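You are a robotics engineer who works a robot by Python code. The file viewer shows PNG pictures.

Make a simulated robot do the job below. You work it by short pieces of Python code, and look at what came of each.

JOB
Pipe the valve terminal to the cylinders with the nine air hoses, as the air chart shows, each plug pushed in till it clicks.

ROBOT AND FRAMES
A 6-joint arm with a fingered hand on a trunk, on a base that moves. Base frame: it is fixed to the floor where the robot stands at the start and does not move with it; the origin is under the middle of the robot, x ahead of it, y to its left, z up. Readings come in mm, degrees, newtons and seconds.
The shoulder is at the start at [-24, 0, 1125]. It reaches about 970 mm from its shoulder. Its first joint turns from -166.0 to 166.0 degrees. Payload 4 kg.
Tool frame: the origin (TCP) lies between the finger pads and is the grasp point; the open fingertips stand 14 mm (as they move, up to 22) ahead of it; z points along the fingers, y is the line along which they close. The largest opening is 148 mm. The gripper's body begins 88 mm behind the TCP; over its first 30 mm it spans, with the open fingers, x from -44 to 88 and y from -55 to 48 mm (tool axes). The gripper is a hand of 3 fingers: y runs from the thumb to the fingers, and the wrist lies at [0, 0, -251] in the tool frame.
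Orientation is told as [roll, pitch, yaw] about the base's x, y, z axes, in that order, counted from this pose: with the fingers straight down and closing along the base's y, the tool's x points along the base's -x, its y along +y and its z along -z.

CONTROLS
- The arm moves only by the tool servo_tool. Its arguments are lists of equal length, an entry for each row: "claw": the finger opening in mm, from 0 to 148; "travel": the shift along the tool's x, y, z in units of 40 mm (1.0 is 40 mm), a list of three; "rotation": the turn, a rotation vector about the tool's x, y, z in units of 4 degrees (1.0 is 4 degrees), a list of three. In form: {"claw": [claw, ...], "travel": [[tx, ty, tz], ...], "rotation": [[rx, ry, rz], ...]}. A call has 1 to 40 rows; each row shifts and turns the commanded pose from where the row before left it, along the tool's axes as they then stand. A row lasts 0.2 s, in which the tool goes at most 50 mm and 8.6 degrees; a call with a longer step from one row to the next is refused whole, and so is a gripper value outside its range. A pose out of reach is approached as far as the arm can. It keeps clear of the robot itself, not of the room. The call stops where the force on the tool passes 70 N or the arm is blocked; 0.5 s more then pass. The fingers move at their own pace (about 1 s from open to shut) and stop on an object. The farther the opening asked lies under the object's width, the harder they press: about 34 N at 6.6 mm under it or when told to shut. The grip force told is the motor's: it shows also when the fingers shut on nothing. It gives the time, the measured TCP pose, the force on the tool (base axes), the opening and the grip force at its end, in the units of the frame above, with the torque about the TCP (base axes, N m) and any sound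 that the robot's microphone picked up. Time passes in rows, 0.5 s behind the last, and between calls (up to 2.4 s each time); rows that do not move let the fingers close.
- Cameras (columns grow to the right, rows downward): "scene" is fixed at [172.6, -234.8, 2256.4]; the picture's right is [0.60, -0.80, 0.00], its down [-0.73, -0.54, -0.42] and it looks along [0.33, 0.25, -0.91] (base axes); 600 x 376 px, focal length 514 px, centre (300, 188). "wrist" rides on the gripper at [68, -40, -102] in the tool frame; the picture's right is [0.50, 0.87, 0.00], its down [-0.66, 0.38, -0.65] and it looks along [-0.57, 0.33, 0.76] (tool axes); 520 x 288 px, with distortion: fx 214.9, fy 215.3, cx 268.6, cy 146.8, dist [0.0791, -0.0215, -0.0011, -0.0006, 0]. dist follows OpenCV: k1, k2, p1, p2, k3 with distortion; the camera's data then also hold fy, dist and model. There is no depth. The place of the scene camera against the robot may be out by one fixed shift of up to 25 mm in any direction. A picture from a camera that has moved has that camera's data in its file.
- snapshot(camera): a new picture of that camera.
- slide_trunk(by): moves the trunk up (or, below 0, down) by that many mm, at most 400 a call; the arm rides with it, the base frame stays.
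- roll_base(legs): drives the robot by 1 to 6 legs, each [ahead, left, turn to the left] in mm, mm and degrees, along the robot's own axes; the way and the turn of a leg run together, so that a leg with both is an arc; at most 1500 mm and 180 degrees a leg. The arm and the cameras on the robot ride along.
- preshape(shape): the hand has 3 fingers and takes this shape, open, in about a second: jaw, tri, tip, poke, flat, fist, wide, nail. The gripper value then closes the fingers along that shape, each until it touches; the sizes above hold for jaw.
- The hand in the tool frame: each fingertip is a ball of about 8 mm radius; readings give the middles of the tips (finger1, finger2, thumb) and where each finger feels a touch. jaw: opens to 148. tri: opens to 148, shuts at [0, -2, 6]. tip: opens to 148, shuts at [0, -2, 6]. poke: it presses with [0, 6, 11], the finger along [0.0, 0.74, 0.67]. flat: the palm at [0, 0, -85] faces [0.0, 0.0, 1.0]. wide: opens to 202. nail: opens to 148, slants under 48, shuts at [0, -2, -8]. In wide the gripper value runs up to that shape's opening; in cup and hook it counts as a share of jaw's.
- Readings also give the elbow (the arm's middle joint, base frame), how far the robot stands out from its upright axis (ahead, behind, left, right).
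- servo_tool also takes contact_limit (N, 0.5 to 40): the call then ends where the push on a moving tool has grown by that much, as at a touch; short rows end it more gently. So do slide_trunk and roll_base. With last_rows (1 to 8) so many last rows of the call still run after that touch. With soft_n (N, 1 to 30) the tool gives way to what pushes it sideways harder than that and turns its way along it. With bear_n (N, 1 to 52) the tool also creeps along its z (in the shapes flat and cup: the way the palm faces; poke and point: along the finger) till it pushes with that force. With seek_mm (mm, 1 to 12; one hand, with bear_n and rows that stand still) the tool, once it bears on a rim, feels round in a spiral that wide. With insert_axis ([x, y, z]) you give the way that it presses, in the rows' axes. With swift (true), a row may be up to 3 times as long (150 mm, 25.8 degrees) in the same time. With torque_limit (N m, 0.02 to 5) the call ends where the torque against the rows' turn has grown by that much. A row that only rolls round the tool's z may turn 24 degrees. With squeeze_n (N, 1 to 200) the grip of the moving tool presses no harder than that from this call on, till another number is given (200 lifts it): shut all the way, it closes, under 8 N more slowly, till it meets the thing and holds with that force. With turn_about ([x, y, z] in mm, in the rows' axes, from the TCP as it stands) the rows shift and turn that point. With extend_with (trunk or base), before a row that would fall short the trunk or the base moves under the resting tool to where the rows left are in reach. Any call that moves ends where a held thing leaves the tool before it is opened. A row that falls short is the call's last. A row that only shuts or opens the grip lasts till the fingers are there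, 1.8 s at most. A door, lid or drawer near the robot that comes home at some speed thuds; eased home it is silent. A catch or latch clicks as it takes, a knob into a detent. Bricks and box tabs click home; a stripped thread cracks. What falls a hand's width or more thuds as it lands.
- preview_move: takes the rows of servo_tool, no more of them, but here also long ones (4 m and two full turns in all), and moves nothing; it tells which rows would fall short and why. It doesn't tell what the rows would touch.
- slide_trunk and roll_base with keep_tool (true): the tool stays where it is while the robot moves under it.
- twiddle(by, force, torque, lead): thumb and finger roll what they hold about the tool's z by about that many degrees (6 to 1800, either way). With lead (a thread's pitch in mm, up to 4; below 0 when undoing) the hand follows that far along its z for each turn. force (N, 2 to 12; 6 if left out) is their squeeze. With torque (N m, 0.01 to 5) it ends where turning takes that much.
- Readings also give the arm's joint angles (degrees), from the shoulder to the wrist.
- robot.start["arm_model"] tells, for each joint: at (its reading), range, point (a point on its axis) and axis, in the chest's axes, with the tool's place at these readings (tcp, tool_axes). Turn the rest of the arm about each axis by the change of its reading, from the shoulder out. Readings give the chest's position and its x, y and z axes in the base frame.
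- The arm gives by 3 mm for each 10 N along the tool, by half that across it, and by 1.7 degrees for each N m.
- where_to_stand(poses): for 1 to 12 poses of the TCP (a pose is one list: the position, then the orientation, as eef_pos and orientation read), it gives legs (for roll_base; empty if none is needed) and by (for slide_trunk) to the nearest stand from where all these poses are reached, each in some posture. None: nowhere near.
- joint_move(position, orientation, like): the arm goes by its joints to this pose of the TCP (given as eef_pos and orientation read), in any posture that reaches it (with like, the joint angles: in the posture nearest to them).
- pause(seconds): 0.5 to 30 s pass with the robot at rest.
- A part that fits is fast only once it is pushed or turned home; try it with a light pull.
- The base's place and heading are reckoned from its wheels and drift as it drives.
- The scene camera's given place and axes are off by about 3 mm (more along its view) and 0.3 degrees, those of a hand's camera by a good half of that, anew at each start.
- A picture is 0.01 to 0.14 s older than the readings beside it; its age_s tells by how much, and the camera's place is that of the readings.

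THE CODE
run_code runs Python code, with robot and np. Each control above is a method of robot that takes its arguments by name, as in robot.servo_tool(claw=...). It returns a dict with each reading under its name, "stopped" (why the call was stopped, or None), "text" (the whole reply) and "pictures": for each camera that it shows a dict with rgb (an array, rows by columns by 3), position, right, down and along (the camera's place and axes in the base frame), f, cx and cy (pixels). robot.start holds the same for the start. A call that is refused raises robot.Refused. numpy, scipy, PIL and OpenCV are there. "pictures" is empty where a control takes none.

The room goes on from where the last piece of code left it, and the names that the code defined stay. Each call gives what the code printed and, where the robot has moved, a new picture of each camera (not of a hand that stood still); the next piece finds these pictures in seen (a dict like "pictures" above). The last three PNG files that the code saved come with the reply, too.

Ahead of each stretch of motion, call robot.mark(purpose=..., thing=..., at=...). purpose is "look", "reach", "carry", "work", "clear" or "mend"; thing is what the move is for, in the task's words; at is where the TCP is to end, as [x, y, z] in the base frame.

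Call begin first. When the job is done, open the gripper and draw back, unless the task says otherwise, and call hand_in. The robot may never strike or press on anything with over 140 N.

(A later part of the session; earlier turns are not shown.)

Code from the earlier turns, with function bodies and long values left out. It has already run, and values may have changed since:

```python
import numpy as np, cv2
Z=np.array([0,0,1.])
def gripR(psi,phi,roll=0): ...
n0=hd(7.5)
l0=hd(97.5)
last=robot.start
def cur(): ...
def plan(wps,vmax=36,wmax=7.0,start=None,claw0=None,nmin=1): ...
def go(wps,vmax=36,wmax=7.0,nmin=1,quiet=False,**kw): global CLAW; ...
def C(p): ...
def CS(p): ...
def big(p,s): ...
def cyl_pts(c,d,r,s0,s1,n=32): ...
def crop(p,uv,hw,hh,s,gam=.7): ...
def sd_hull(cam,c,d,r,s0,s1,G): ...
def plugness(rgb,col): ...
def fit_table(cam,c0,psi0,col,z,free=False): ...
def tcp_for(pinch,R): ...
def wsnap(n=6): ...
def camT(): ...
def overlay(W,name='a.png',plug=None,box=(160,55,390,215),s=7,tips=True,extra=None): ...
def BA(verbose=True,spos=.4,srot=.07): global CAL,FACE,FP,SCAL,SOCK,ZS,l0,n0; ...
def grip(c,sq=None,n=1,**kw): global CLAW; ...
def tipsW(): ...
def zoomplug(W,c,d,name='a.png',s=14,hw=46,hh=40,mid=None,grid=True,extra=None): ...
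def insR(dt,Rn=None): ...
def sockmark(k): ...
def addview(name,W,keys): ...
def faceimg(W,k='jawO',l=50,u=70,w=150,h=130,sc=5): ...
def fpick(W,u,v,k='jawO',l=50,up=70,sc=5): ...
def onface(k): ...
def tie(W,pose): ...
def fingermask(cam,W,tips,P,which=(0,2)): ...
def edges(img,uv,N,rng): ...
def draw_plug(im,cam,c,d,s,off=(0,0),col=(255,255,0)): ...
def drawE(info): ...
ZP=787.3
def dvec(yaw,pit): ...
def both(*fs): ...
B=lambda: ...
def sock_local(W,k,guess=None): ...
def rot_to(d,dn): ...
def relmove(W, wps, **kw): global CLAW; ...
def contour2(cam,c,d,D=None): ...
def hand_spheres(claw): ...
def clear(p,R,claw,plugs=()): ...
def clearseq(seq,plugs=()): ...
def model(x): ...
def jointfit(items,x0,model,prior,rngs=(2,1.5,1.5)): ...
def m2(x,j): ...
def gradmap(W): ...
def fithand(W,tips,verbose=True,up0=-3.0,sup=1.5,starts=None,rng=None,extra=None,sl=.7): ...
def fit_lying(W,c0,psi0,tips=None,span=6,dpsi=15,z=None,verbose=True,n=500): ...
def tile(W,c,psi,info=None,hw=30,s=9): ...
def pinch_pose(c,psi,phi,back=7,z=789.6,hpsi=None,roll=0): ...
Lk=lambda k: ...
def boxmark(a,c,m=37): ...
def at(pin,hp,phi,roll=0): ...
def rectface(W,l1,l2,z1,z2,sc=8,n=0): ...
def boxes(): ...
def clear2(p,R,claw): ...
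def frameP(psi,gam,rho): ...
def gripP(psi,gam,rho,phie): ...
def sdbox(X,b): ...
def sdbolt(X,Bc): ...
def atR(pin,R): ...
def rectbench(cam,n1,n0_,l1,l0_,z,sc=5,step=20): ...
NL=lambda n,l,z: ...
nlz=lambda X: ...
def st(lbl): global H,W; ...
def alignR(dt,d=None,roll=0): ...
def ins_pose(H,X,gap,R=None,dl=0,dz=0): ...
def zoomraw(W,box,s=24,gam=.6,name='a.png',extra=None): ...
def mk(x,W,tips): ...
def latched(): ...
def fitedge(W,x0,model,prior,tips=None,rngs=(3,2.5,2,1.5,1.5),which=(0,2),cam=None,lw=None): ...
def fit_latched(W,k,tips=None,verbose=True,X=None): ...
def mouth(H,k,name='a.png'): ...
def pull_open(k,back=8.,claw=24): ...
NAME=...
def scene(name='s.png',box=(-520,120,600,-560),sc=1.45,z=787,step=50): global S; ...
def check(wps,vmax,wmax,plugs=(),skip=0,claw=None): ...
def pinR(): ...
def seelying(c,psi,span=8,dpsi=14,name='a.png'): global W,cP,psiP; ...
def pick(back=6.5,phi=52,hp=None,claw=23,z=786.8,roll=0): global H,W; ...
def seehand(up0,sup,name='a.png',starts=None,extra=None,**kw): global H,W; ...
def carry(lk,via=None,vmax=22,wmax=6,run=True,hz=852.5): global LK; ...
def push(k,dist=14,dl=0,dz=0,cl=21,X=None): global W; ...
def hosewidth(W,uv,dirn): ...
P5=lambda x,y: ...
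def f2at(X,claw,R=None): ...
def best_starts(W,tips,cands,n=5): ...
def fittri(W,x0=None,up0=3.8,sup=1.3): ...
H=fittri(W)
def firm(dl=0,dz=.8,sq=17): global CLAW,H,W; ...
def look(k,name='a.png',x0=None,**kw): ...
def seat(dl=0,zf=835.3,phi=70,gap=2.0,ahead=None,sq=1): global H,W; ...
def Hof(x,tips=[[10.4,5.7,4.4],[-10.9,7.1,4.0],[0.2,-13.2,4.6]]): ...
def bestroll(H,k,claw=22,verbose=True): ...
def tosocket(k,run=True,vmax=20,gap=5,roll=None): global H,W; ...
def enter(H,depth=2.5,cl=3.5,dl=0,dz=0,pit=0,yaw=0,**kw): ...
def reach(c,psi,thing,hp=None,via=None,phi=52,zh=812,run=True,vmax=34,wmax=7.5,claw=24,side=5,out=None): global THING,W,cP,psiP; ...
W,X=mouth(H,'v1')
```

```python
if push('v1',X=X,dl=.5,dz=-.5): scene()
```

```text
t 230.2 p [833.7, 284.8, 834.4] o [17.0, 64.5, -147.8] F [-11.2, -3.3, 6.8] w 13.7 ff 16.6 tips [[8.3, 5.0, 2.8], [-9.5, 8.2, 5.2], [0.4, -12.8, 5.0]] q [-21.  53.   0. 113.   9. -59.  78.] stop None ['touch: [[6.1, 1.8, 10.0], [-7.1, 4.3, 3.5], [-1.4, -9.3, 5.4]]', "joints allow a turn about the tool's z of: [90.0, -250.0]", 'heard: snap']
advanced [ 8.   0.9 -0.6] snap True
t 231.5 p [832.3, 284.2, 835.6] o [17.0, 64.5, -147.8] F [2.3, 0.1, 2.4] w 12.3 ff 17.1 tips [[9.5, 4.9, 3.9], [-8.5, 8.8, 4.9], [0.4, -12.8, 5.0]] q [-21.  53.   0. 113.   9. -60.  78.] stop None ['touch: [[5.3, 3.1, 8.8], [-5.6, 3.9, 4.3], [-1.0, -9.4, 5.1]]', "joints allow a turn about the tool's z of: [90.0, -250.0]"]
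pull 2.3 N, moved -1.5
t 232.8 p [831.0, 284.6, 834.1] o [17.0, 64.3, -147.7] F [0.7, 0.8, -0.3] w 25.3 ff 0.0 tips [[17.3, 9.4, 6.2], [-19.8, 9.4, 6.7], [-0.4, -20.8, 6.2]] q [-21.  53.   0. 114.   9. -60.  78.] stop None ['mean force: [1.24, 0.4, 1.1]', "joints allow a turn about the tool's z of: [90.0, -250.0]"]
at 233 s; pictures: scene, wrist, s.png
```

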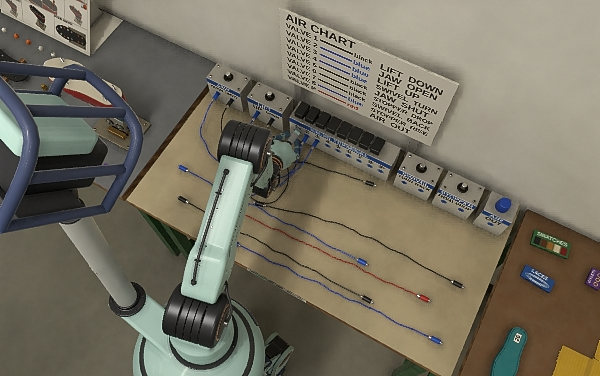

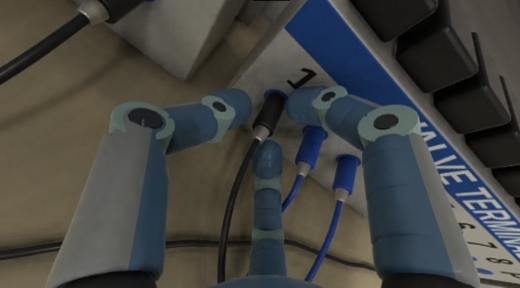

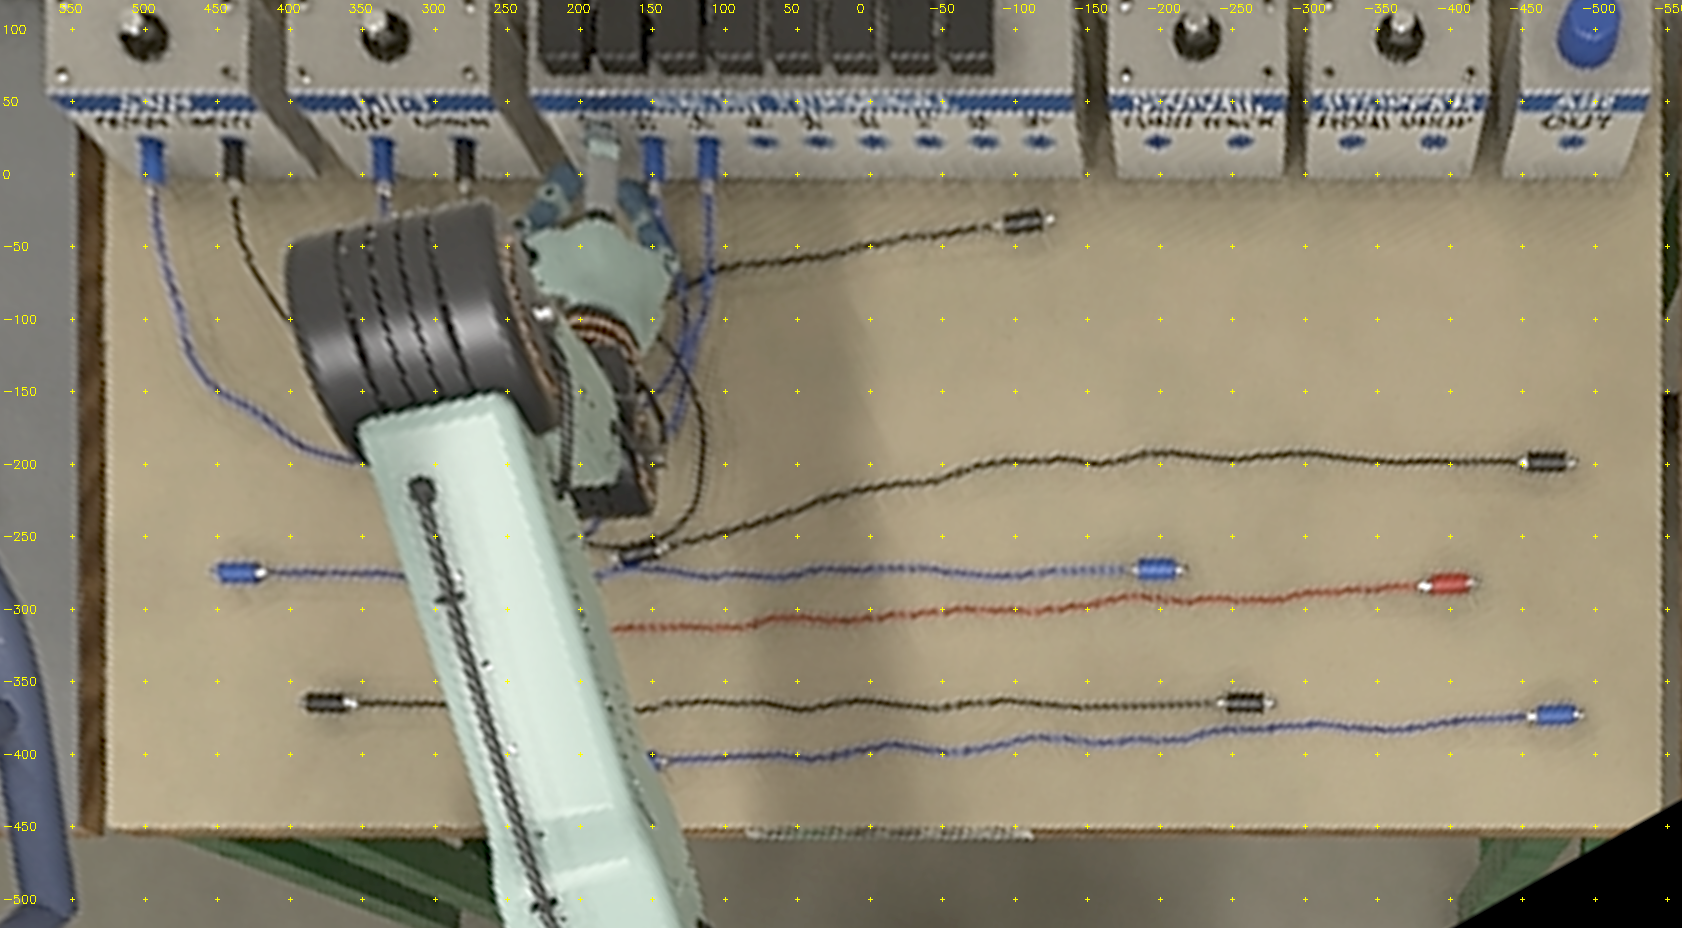

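```python
def that(X,claw,R):
    r=claw/2+8; return (NL(*X)-R@np.array([0,-r,6]),R,claw)
def push(k,dist=14,dl=0,dz=0,cl=21,X=None):
    global W
    p,R=cur(); robot.mark(purpose='work',thing='press the plug home in '+NAME[k],at=[float(x) for x in p+n0*8])
    relmove(dict(pose=(p,R)),[(p+n0*dist+l0*dl+Z*dz,R)],vmax=3,wmax=4,contact_limit=cl)
    snapd='snap' in last['text'] or 'click' in last['text']; print('advanced',(cur()[0]-p)@B(),'snap',snapd)
    if X is not None: SOCK[k]=.5*(SOCK[k]+X)
    if snapd:
        f=-np.array(last['contact_force'])@n0; return pull_open(k,back=max(4,f*.42+4.6))
    return False
pin,R=pinR()
Rh=gripR(-35,53)
wps=[atR(pin+B()@np.array([-17,0,5.]),R)+(24,),atR(pin+B()@np.array([-27,0,40.]),R)+(24,),atR(NL(-62,0,860),gripR(-18,57))+(30,),that((-24,-92,812),34,Rh)]
check(wps,30,7.5,latched())
for X,hh,cl in [((-17.9,-93.7,787.5),-35,34),((-17.9,-93.7,787.5),-38,34),((-35,-96,787.5),-48,30),((-55,-99,787.5),-62,26),((-60,-99,787.5),-66,26)]:
    P,R_,c_=that(X,cl,gripR(hh,52)); print(X,hh,clear(P,R_,cl))
print(boxes())
```

```text
path rows 14 ikerr 0.0 j5max -41 dq 7 q end [ -5.  50. 106.  51. -41.  43.] box (13.4, 'f10', 13) table (22.9, 'th0', 13) plugs (4.4, 'f20', 0) OK
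(-17.9, -93.7, 787.5) -35 {'table': (np.float64(-1.6), 'th0'), 'box': (np.float64(6.9), 'f10')}
(-17.9, -93.7, 787.5) -38 {'table': (np.float64(-1.6), 'th0'), 'box': (np.float64(7.8), 'cam')}
(-35, -96, 787.5) -48 {'table': (np.float64(-1.6), 'th0'), 'box': (np.float64(9.9), 'cam')}
(-55, -99, 787.5) -62 {'table': (np.float64(-1.6), 'th0'), 'box': (np.float64(9.5), 'cam')}
(-60, -99, 787.5) -66 {'table': (np.float64(-1.6), 'th0'), 'box': (np.float64(9.3), 'cam')}
[(np.float64(513.0357944244723), np.float64(379.73113771505865), 0, 890.3), (np.float64(355.9681718490734), np.float64(227.25925301092178), 0, 890.3), (np.float64(-162.93784119253684), np.float64(-291.69788109423587), 0, 890.3), (np.float64(-292.69283842083405), np.float64(-421.6411045618148), 0, 890.3), (np.float64(201.08512440190023), np.float64(-148.75794248939343), 0, 890.3), (np.float64(192.08512440190023), np.float64(-100.84578087410202), 6, 922), (np.float64(-435.0251775254544), np.float64(-519.0251775254544), 0, 890.3), (np.float64(-457.0251775254544), np.float64(-497.0251775254544), 20, 925), (360, -200, 88, 1260), (np.float64(463.4834660697655), np.float64(429.4834660697655), 25, 925), (np.float64(308.6137124299976), np.float64(274.6137124299976), 25, 925), (np.float64(-210.31786114338638), np.float64(-244.31786114338638), 25, 925), (np.float64(-340.16697149132443), np.float64(-374.16697149132443), 25, 925)]
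at 233 s; pictures: none, as the robot has not moved
```

```python
THING='black hose plug for VALVE 5'
robot.mark(purpose='reach',thing=THING,at=[float(x) for x in wps[-1][0]])
go(wps,vmax=30,wmax=7.5)
seelying(NL(-33.8,-105.2,ZP),-73.8)
```

```text
t 236.0 p [856.4, 1.1, 824.8] o [33.9, 43.7, -170.8] F [-0.1, 0.4, 0.1] w 33.9 ff 0.0 tips [[21.4, 13.4, 6.3], [-22.7, 13.4, 5.9], [-0.3, -25.5, 5.7]] q [ -5.  50.   0. 106.  51. -42.  43.] stop None ["joints allow a turn about the tool's z of: [130.0, -210.0]"]
  err [-0.3 -0.5 -0.8] [-0.2  0.   0.2] rows 14
lying [859.2   7.6 -72.8] sd [0.1 0.1 0.5] score 30.4 from face 33.4
nlz [ -33.4 -104.2  787.3] diff to guess [0.4 1.  0. ] 1.0
at 236 s; pictures: scene, wrist, a.png
```

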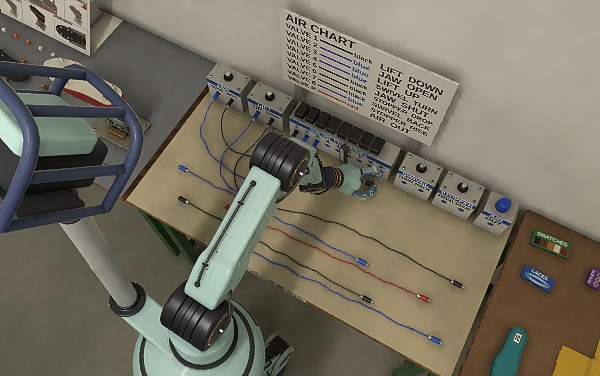

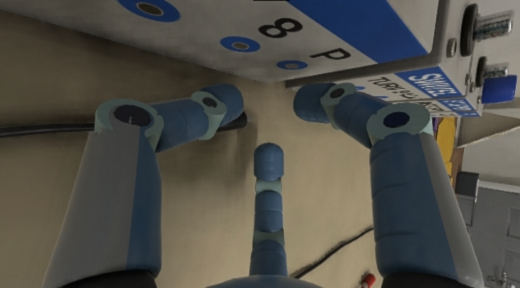

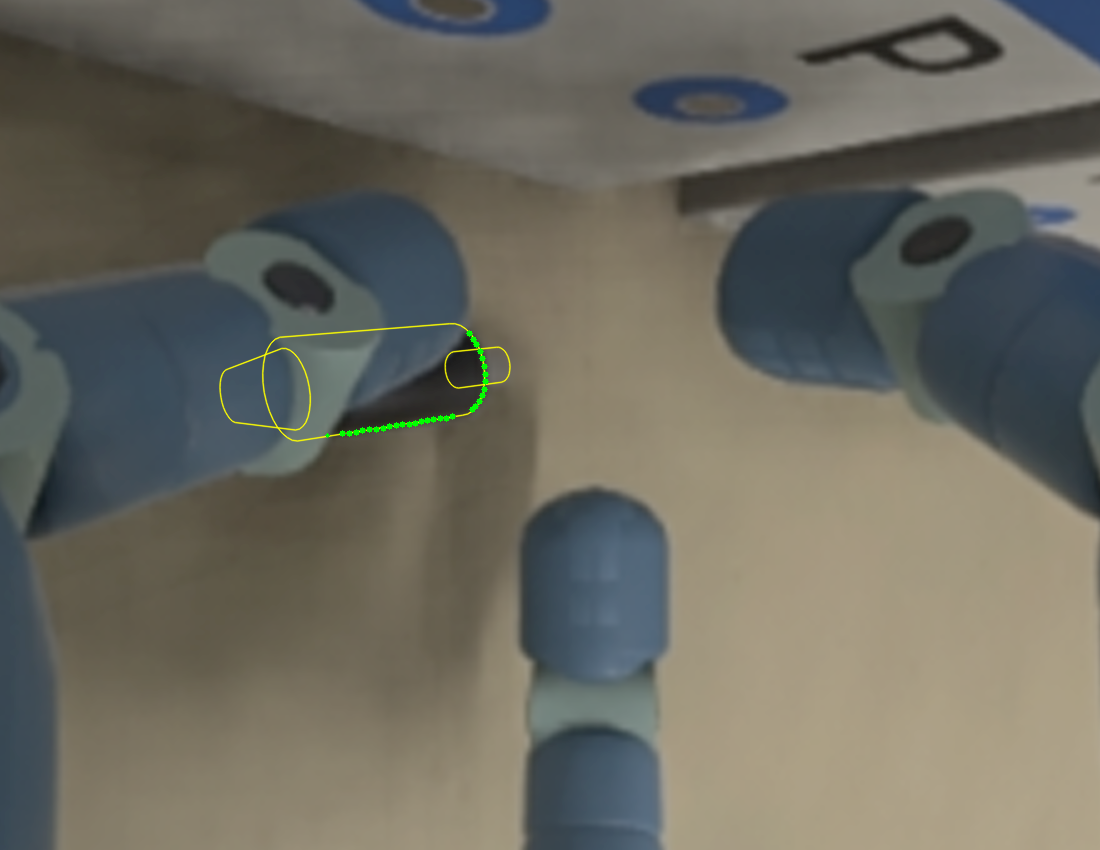

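```python
wps=[that((-17.5,-92.3,803),34,gripR(-35,52)),that((-16.8,-92.3,790),34,gripR(-35.5,52)),that((-21,-92.8,789),33,gripR(-38,52)),that((-38,-95.2,789),30,gripR(-50,52)),that((-60,-98.2,789),27,gripR(-66,52))]
seq,_=plan(wps,6,4,start=W['pose']); cs=clearseq(seq,[]); print(len(seq),cs)
robot.mark(purpose='work',thing=THING+': draw it away from the terminal',at=[float(x) for x in wps[-1][0]])
relmove(W,wps,vmax=6,wmax=4)
print(nlz(tipsW()))
seelying(NL(-73,-109,ZP),-70,span=12,dpsi=20)
```

```text
14 {'table': (-0.2, 'th0', 5), 'box': (6.1, 'f10', 3)}
t 239.1 p [816.4, 0.2, 801.4] o [32.5, 43.0, 157.1] F [0.6, -0.5, 0.7] w 27.1 ff 0.0 tips [[17.8, 11.4, 5.2], [-18.0, 10.3, 5.9], [-0.4, -20.3, 6.0]] q [-11.  56.   0.  93.  96. -52.  30.] stop None ["joints allow a turn about the tool's z of: [140.0, -200.0]"]
[[ -72.8 -122.6  814.8]
 [ -94.4 -109.3  789.5]
 [ -60.6  -99.3  789.4]]
lying [818.6  -3.  -83.2] sd [0.1 0.1 0.5] score 41.7 from face 75.0
nlz [ -75.  -109.4  787.3] diff to guess [-2.  -0.4  0. ] -13.2
at 239 s; pictures: scene, wrist, a.png
```

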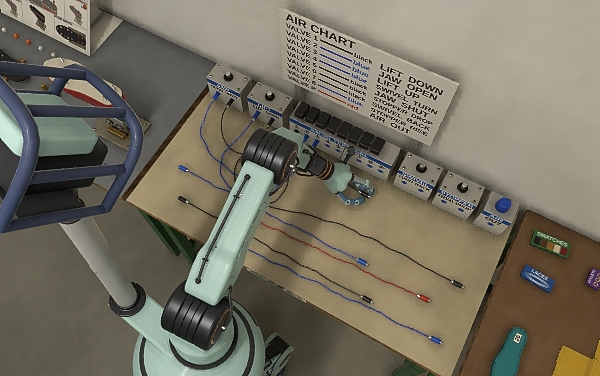

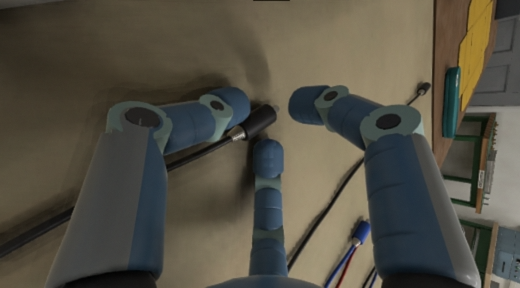

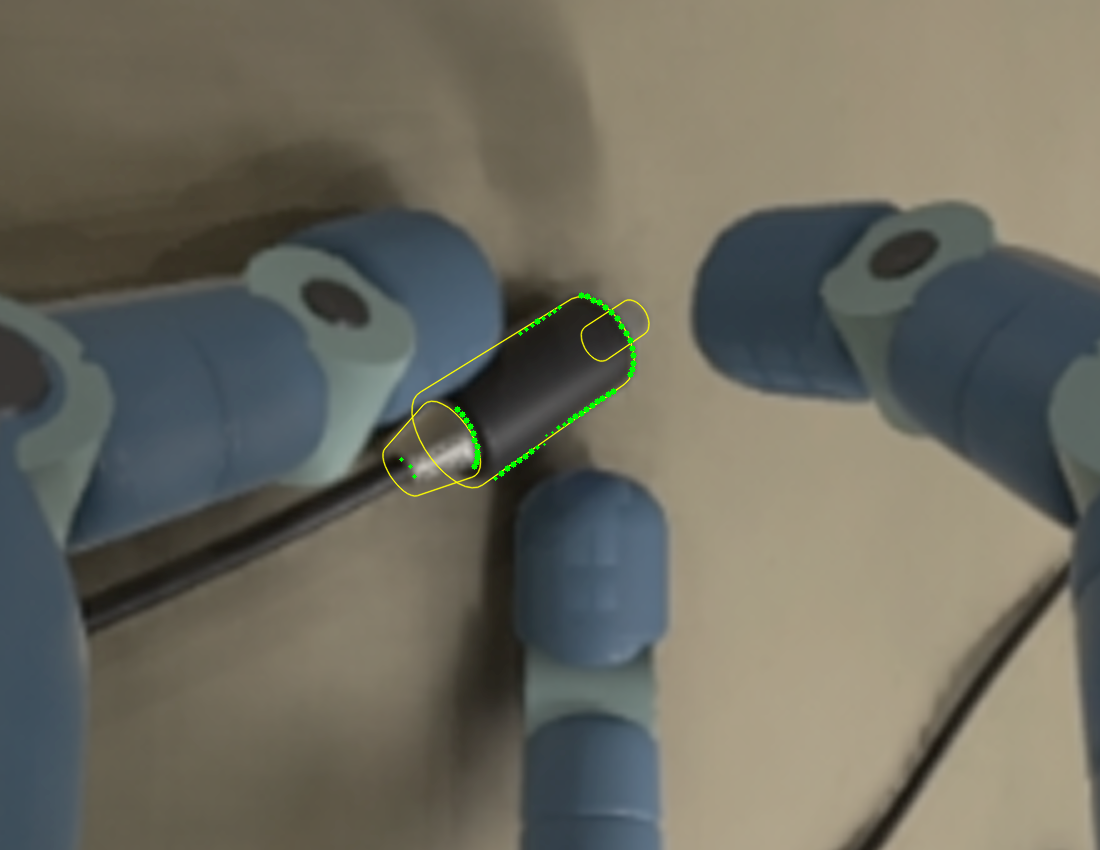

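```python
wps=[that((-67,-100.3,788.6),26,gripR(-73,52)),that((-73,-101.0,786.6),23,gripR(-80,52))]
seq,_=plan(wps,5,4,start=W['pose']); cs=clearseq(seq,[]); print(len(seq),cs)
robot.mark(purpose='reach',thing=THING,at=[float(x) for x in wps[-1][0]])
relmove(W,wps,vmax=5,wmax=4)
grip(14,4); seehand(-2.4,1.2)
```

```text
6 {'table': (-2.5, 'th0', 5), 'box': (4.2, 'cam', 5)}
t 240.8 p [802.3, 1.5, 799.9] o [32.1, 43.2, 142.6] F [-0.2, 1.1, 4.7] w 22.6 ff 0.0 tips [[16.3, 10.1, 5.7], [-15.6, 10.2, 5.8], [0.7, -18.5, 4.9]] q [-12.  60.   0.  84. 111. -60.  26.] stop None ['touch: [-, -, [-4.8, -19.1, 13.7]]', "joints allow a turn about the tool's z of: [140.0, -190.0]"]
t 241.5 p [804.0, 2.9, 798.9] o [32.2, 43.0, 142.7] F [-0.1, -0.1, 0.4] w 18.9 ff 3.0 tips [[11.3, 6.2, 2.9], [-12.9, 8.8, 4.7], [-0.3, -15.0, 4.9]] q [-12.  60.   0.  84. 111. -59.  26.] stop None ['mean force: [0.3, 0.43, 2.12]', 'touch: [-, [-9.7, 3.0, 5.3], [-3.9, -9.6, 4.3]]', "joints allow a turn about the tool's z of: [140.0, -190.0]"]
hand fit [ahead,left,up,yaw,pitch] [ 6.7 -0.2 -1.6 -6.8  1.6] sd [0.5 0.5 0.8 0.7 0.8] score 32.8
  plug [ -90.  -107.9  788.3] yaw,pitch [-94.4  -1.6] nose [ -91.6 -129.2  787.7] pair  [-102.7 -101.7  790.6] [ -75.9 -100.2  789.8]
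crop off (219, 77) scale 7
at 241 s; pictures: scene, wrist, a.png
```

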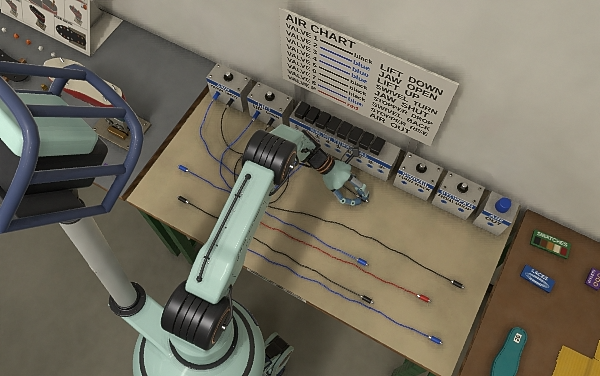

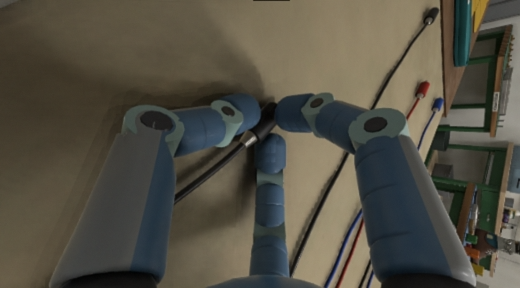

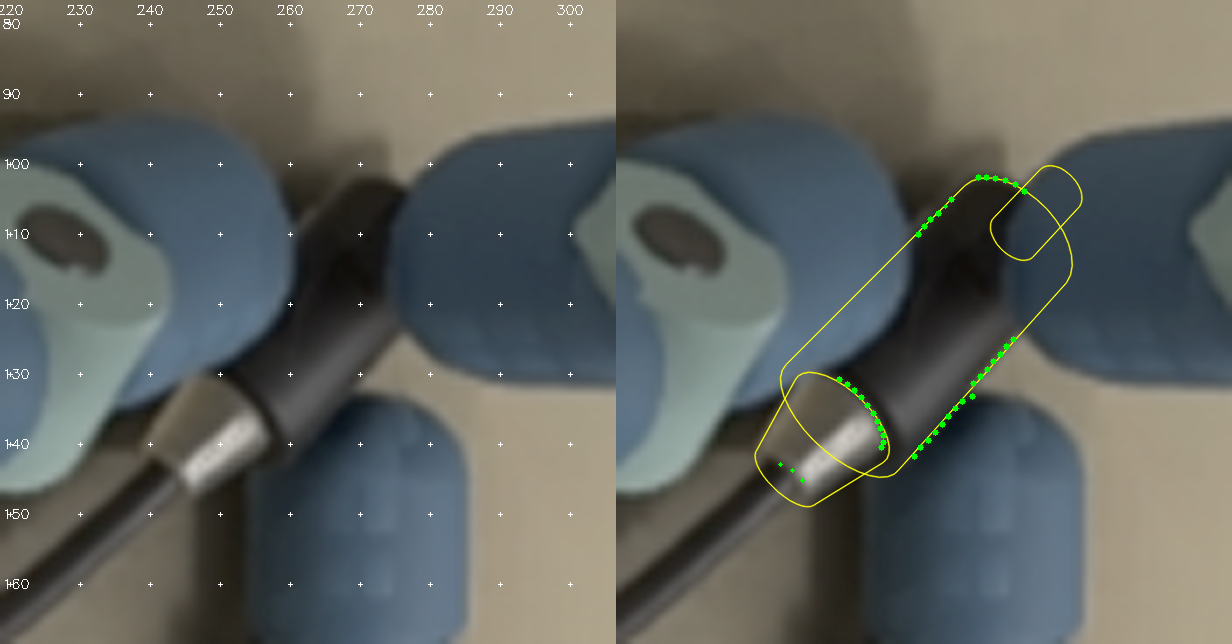

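```python
carry('v3',via=[atR(NL(-94,-58,811),gripR(-61,53)),atR(NL(-78,8,834),gripR(-32,56)),atR(NL(-52,68,856),gripR(-4,60))],vmax=18); scene()
```

```text
path rows 17 ikerr 0.0 j5max -52 dq 8 q end [-15.  46. 120.   8. -55.  57.] box (7.6, 'cam', 0) table (10.2, 'f20', 0) plugs (11.0, 'th0', 15) OK
t 245.3 p [828.4, 212.1, 859.0] o [43.0, 49.9, -121.1] F [0.3, -0.1, -0.6] w 18.0 ff 3.3 tips [[11.4, 5.5, 3.5], [-12.8, 8.0, 5.2], [-0.3, -15.0, 4.9]] q [-14.  46.   0. 120.   8. -55.  57.] stop None ['touch: [-, [-10.9, 1.6, 6.1], [-4.4, -10.0, 4.2]]', "joints allow a turn about the tool's z of: [110.0, -230.0]"]
  err [-0.5  1.4 -2.2] [0.1 0.1 0.2] rows 17
hand fit [ahead,left,up,yaw,pitch] [ 7.4 -0.3 -2.9 -6.1  5.3] sd [0.4 0.5 0.8 0.8 0.8] score 28.4
  plug [-28.6 100.3 849.1] yaw,pitch [-5.5 12.1] nose [ -7.9  98.3 853.6] pair  [-35.9  89.3 850.3] [-36.8 115.5 849.9]
crop off (219, 76) scale 7
at 246 s; pictures: scene, wrist, a.png, s.png
```

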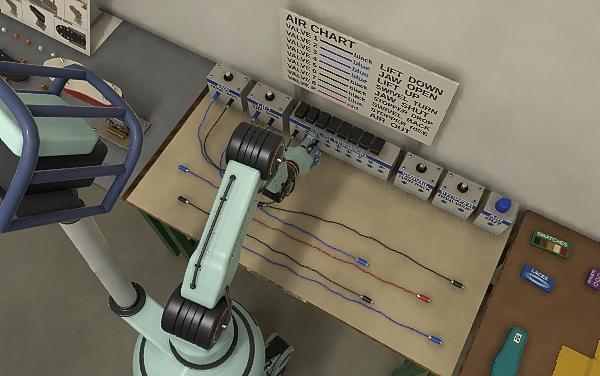

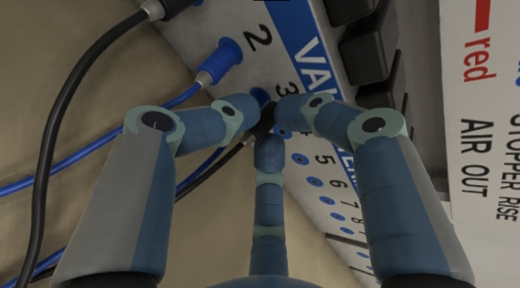

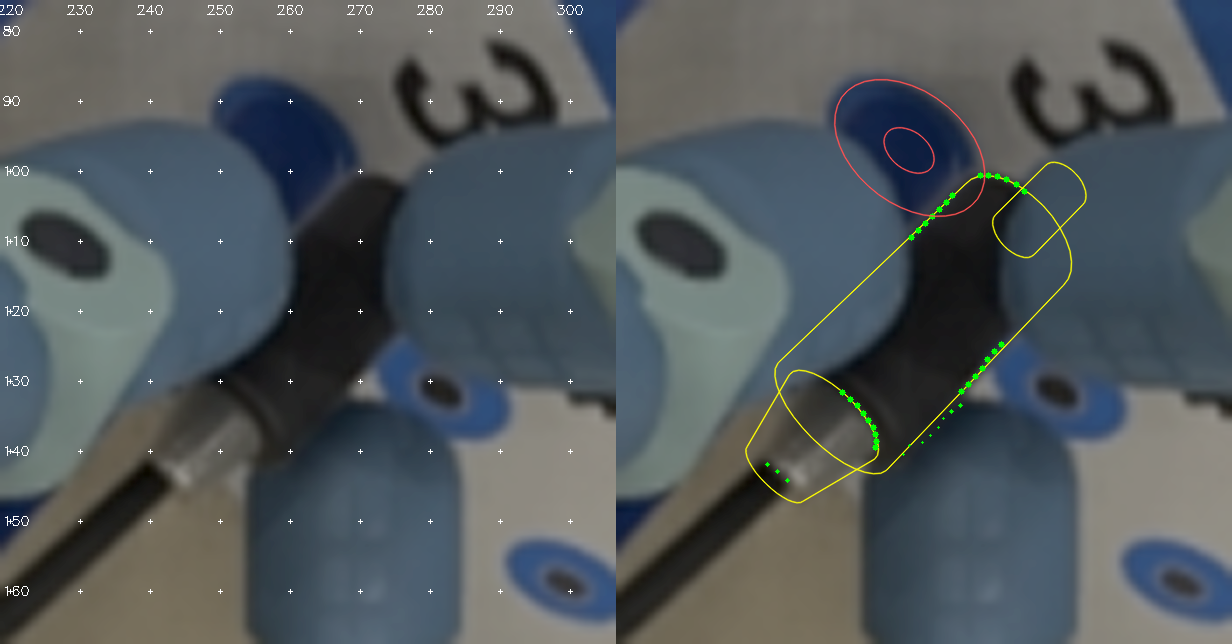

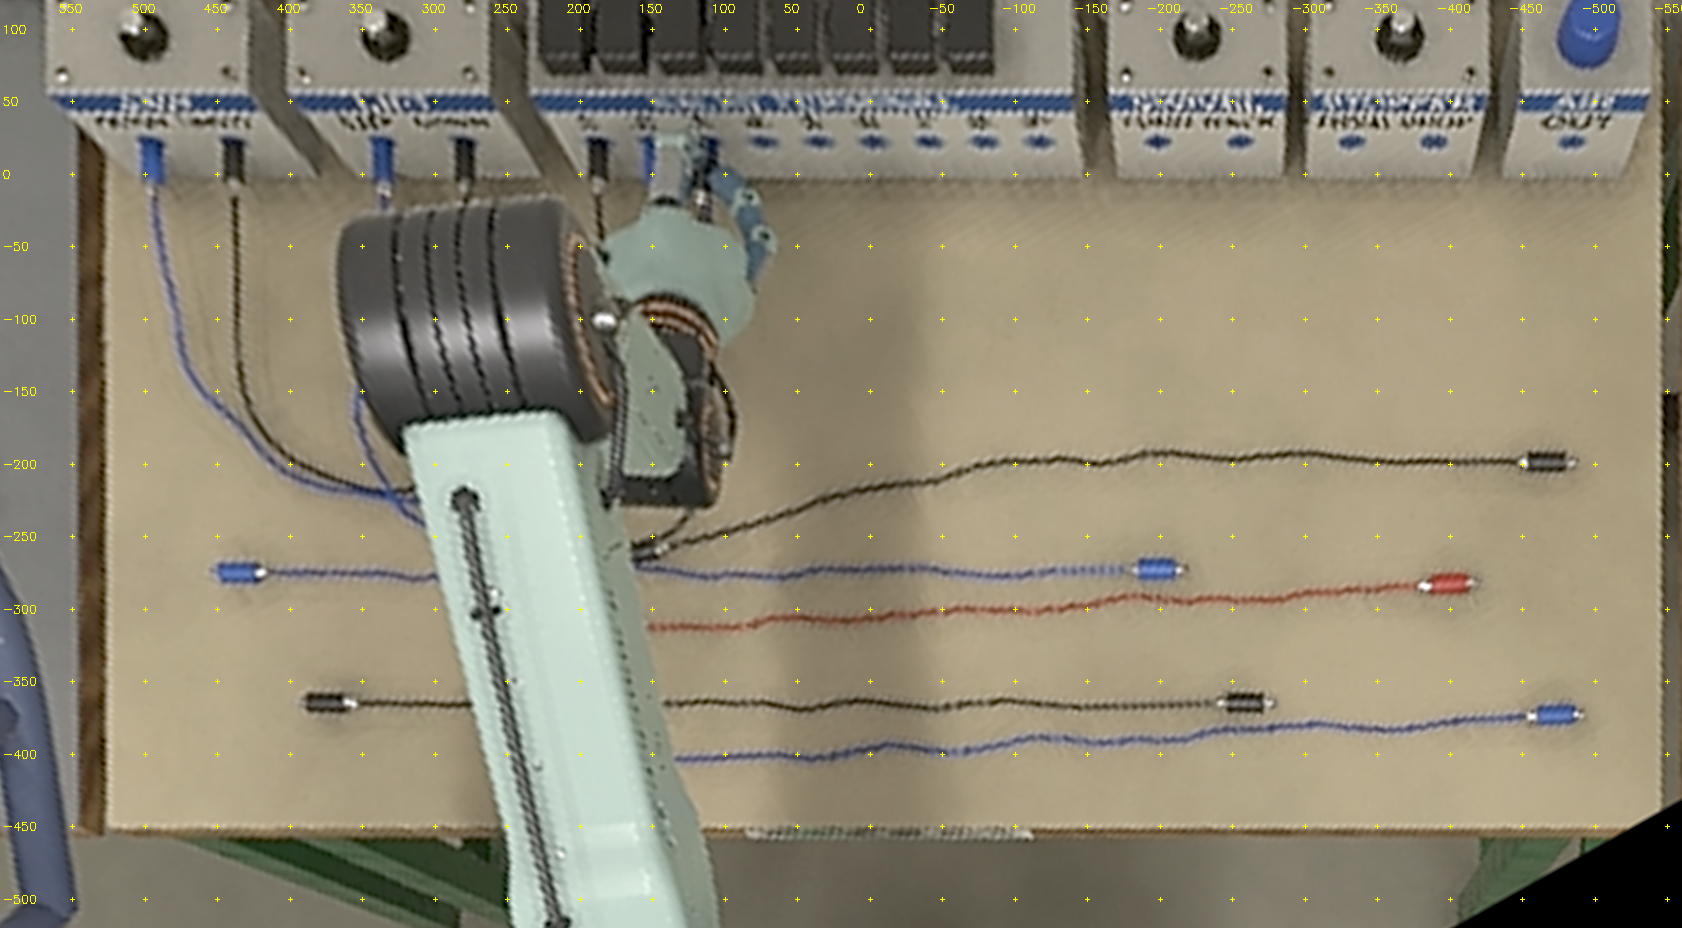

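```python
pz=seat(dl=0.6,ahead=7.4)
```

```text
t 247.4 p [833.3, 214.1, 843.1] o [53.8, 54.4, -111.1] F [0.3, 0.5, 0.1] w 17.1 ff 1.0 tips [[14.3, 7.6, 5.9], [-14.4, 8.0, 5.3], [0.0, -15.3, 6.0]] q [-14.  53.   0. 118.   4. -68.  58.] stop None ['touch: [[8.8, 6.1, 10.3], -, -]', "joints allow a turn about the tool's z of: [110.0, -230.0]"]
hand fit [ahead,left,up,yaw,pitch] [ 4.1  2.6  9.  -3.4 -3.7] sd [1.  0.7 1.  0.9 0.9] score 15.6
  plug [-27.5 104.4 844.1] yaw,pitch [-1.3 11.2] nose [ -6.6 104.  848.3] pair  [-29.6  89.9 833.3] [-29.7 117.3 833.8]
crop off (225, 75) scale 7
pair height 833.6
at 247 s; pictures: scene, wrist, a.png
```

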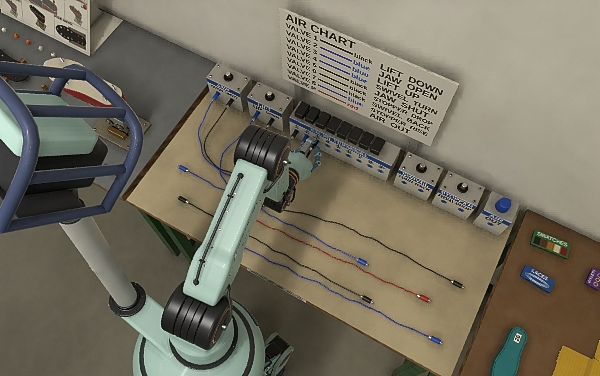

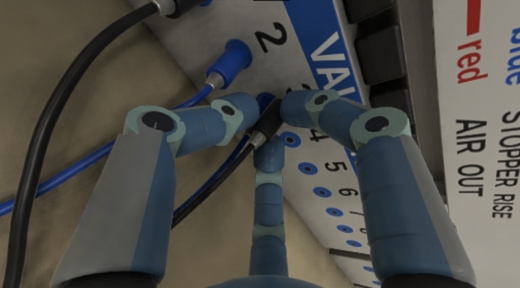

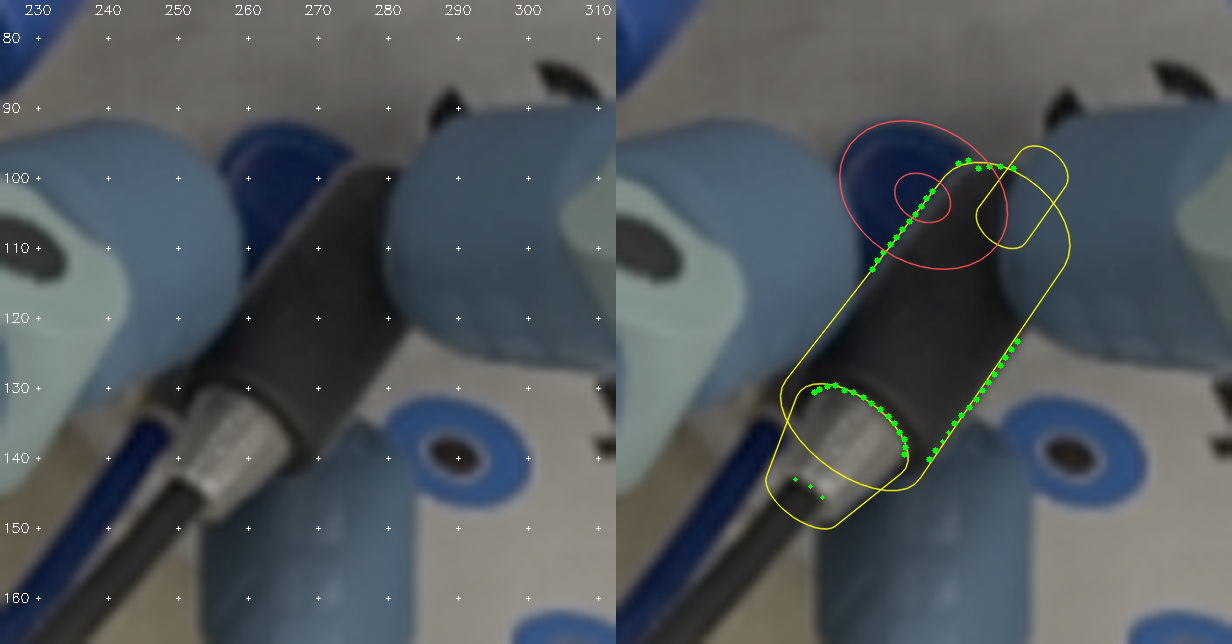

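```python
firm(dl=-1.0,dz=2.4); tosocket('v5',run=False,vmax=15)
```

```text
t 248.2 p [832.7, 211.2, 845.5] o [53.8, 54.4, -111.2] F [0.0, -0.4, 0.1] w 15.8 ff 11.9 tips [[11.0, 5.8, 3.7], [-11.1, 7.9, 4.1], [0.1, -11.6, 4.4]] q [-14.  53.   0. 118.   4. -68.  58.] stop None ['touch: [[5.4, 4.2, 5.5], [-7.3, 3.8, 4.4], [-1.8, -7.0, 3.5]]', "joints allow a turn about the tool's z of: [110.0, -230.0]"]
hand fit [ahead,left,up,yaw,pitch] [  7.    0.4   3.7   0.6 -13. ] sd [0.8 0.6 0.6 0.7 0.6] score 26.1
crop off (226, 74) scale 7
roll 0 plug room 29.4 table 32.5 box 0.3
path rows 9 ikerr 0.0 j5max -67 dq 2 q end [ -5.  54. 118.  -2. -67.  59.] box (15.8, 'f10', 7) table (34.7, 'th3', 7) plugs (4.0, 'th0', 0) OK
at 248 s; pictures: scene, wrist, b.png
```

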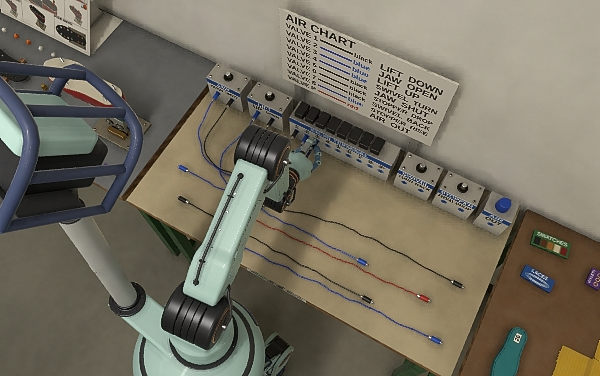

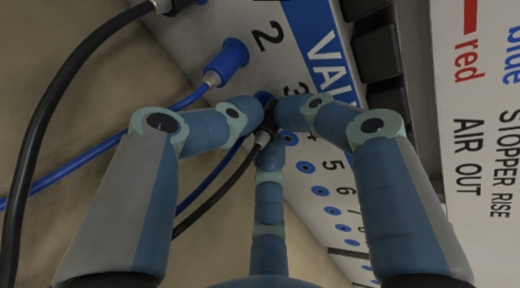

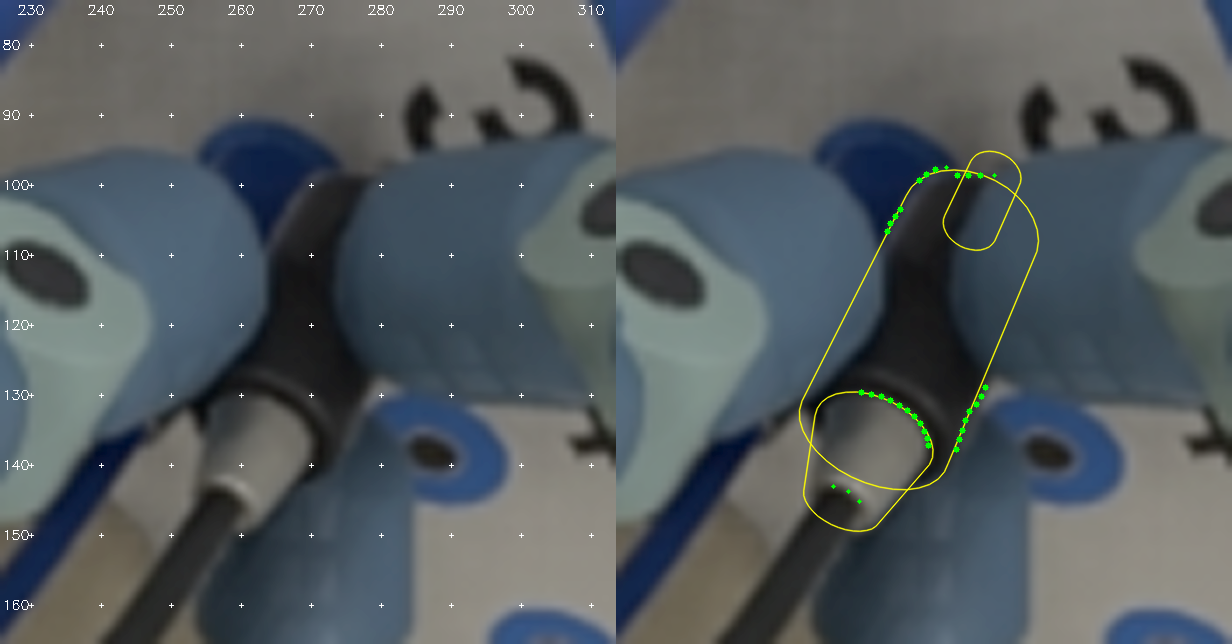

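```python
tosocket('v5',vmax=15)
```

```text
roll 0 plug room 29.4 table 32.5 box 0.3
path rows 9 ikerr 0.0 j5max -67 dq 2 q end [ -5.  54. 118.  -2. -67.  59.] box (15.8, 'f10', 7) table (34.7, 'th3', 7) plugs (4.0, 'th0', 0) OK
t 250.5 p [842.1, 138.7, 834.7] o [51.3, 53.5, -115.6] F [-0.1, 0.2, -1.0] w 15.7 ff 12.2 tips [[11.0, 5.8, 3.7], [-12.5, 7.4, 3.4], [0.1, -11.6, 4.4]] q [ -5.  54.   0. 118.  -3. -67.  59.] stop None ['touch: [[6.4, 4.3, 5.2], [-7.3, 4.1, 4.2], [-1.2, -6.7, 4.5]]', "joints allow a turn about the tool's z of: [110.0, -230.0]"]
  err [1.7 0.6 1.5] [ 0.  -0.2  0.3] rows 9
hand fit [ahead,left,up,yaw,pitch] [  8.3   0.    3.5  -2.2 -12.1] sd [0.6 0.4 0.5 0.5 0.5] score 27.9
crop off (235, 70) scale 9
socket local off [ 0.2  0.7 -0.2] 28 | nose - socket [-3.2 -2.5  1.4] yaw,pitch [-2.5  1. ]
at 250 s; pictures: scene, wrist, a.png
```

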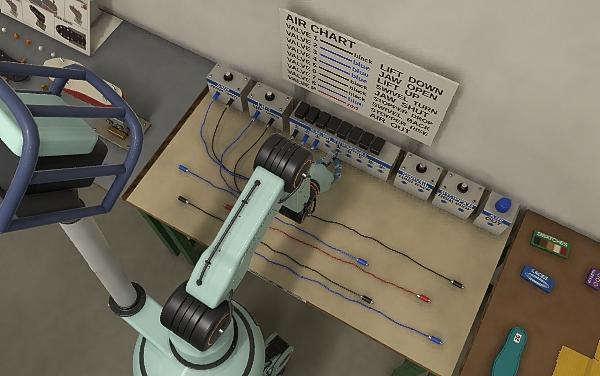

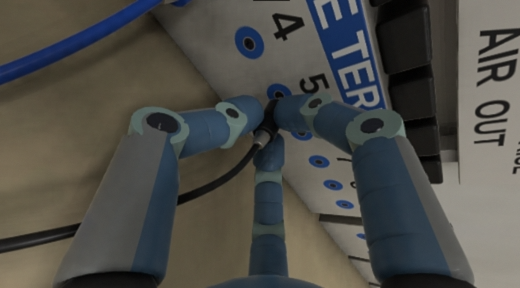

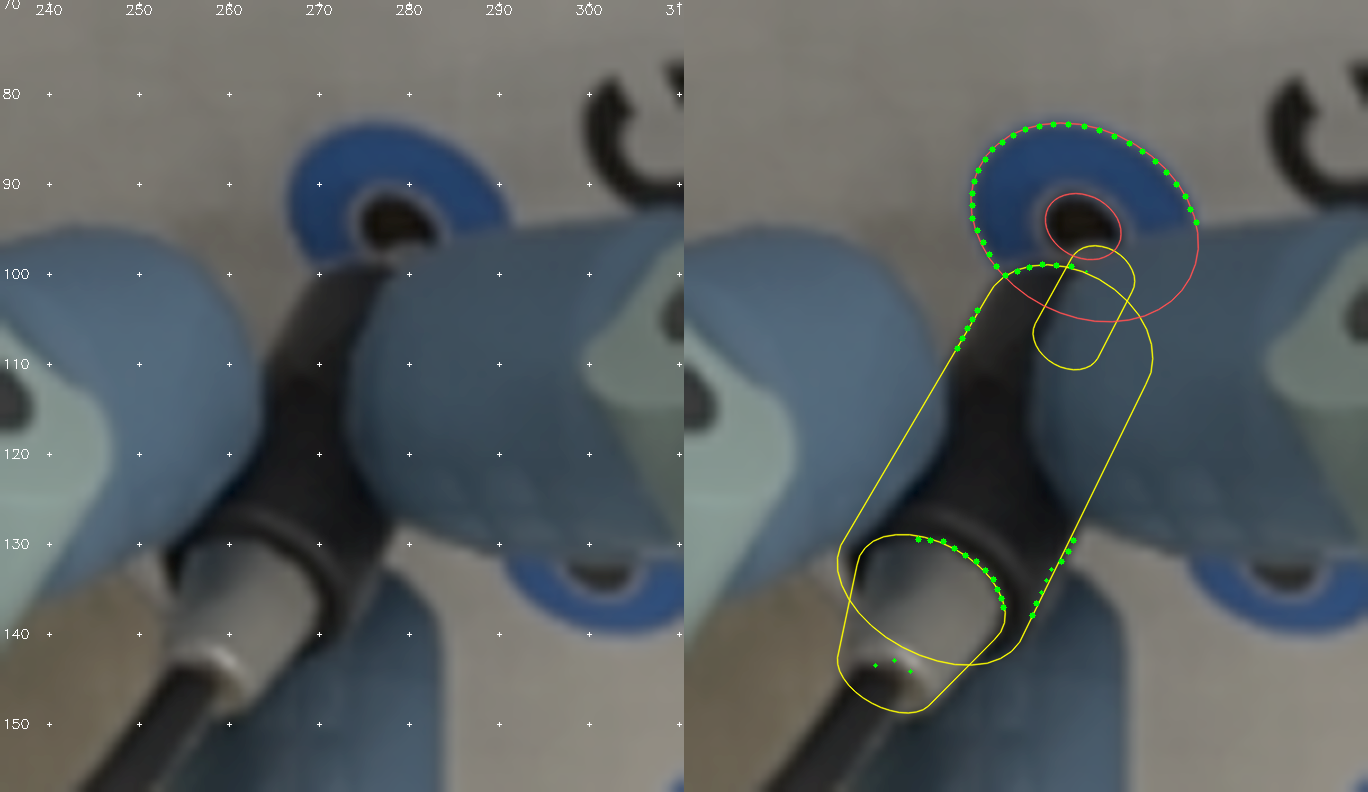

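```python
enter(H,pit=.5,yaw=-.5); W,X=mouth(H,'v5')
```

```text
t 251.7 p [845.1, 139.3, 833.6] o [51.0, 53.0, -114.0] F [-1.4, -0.8, 0.4] w 15.5 ff 11.7 tips [[9.3, 6.1, 4.2], [-12.1, 5.7, 4.8], [0.0, -12.8, 4.6]] q [ -4.  54.   0. 117.  -5. -66.  59.] stop None ['touch: [[6.3, 3.6, 5.3], [-7.1, 3.0, 4.3], [-1.0, -7.6, 3.6]]', "joints allow a turn about the tool's z of: [110.0, -230.0]"]
nose-socket (grip assumed unchanged) [ 0.8  0.  -0.6] 19
at 252 s; pictures: scene, wrist, a.png
```

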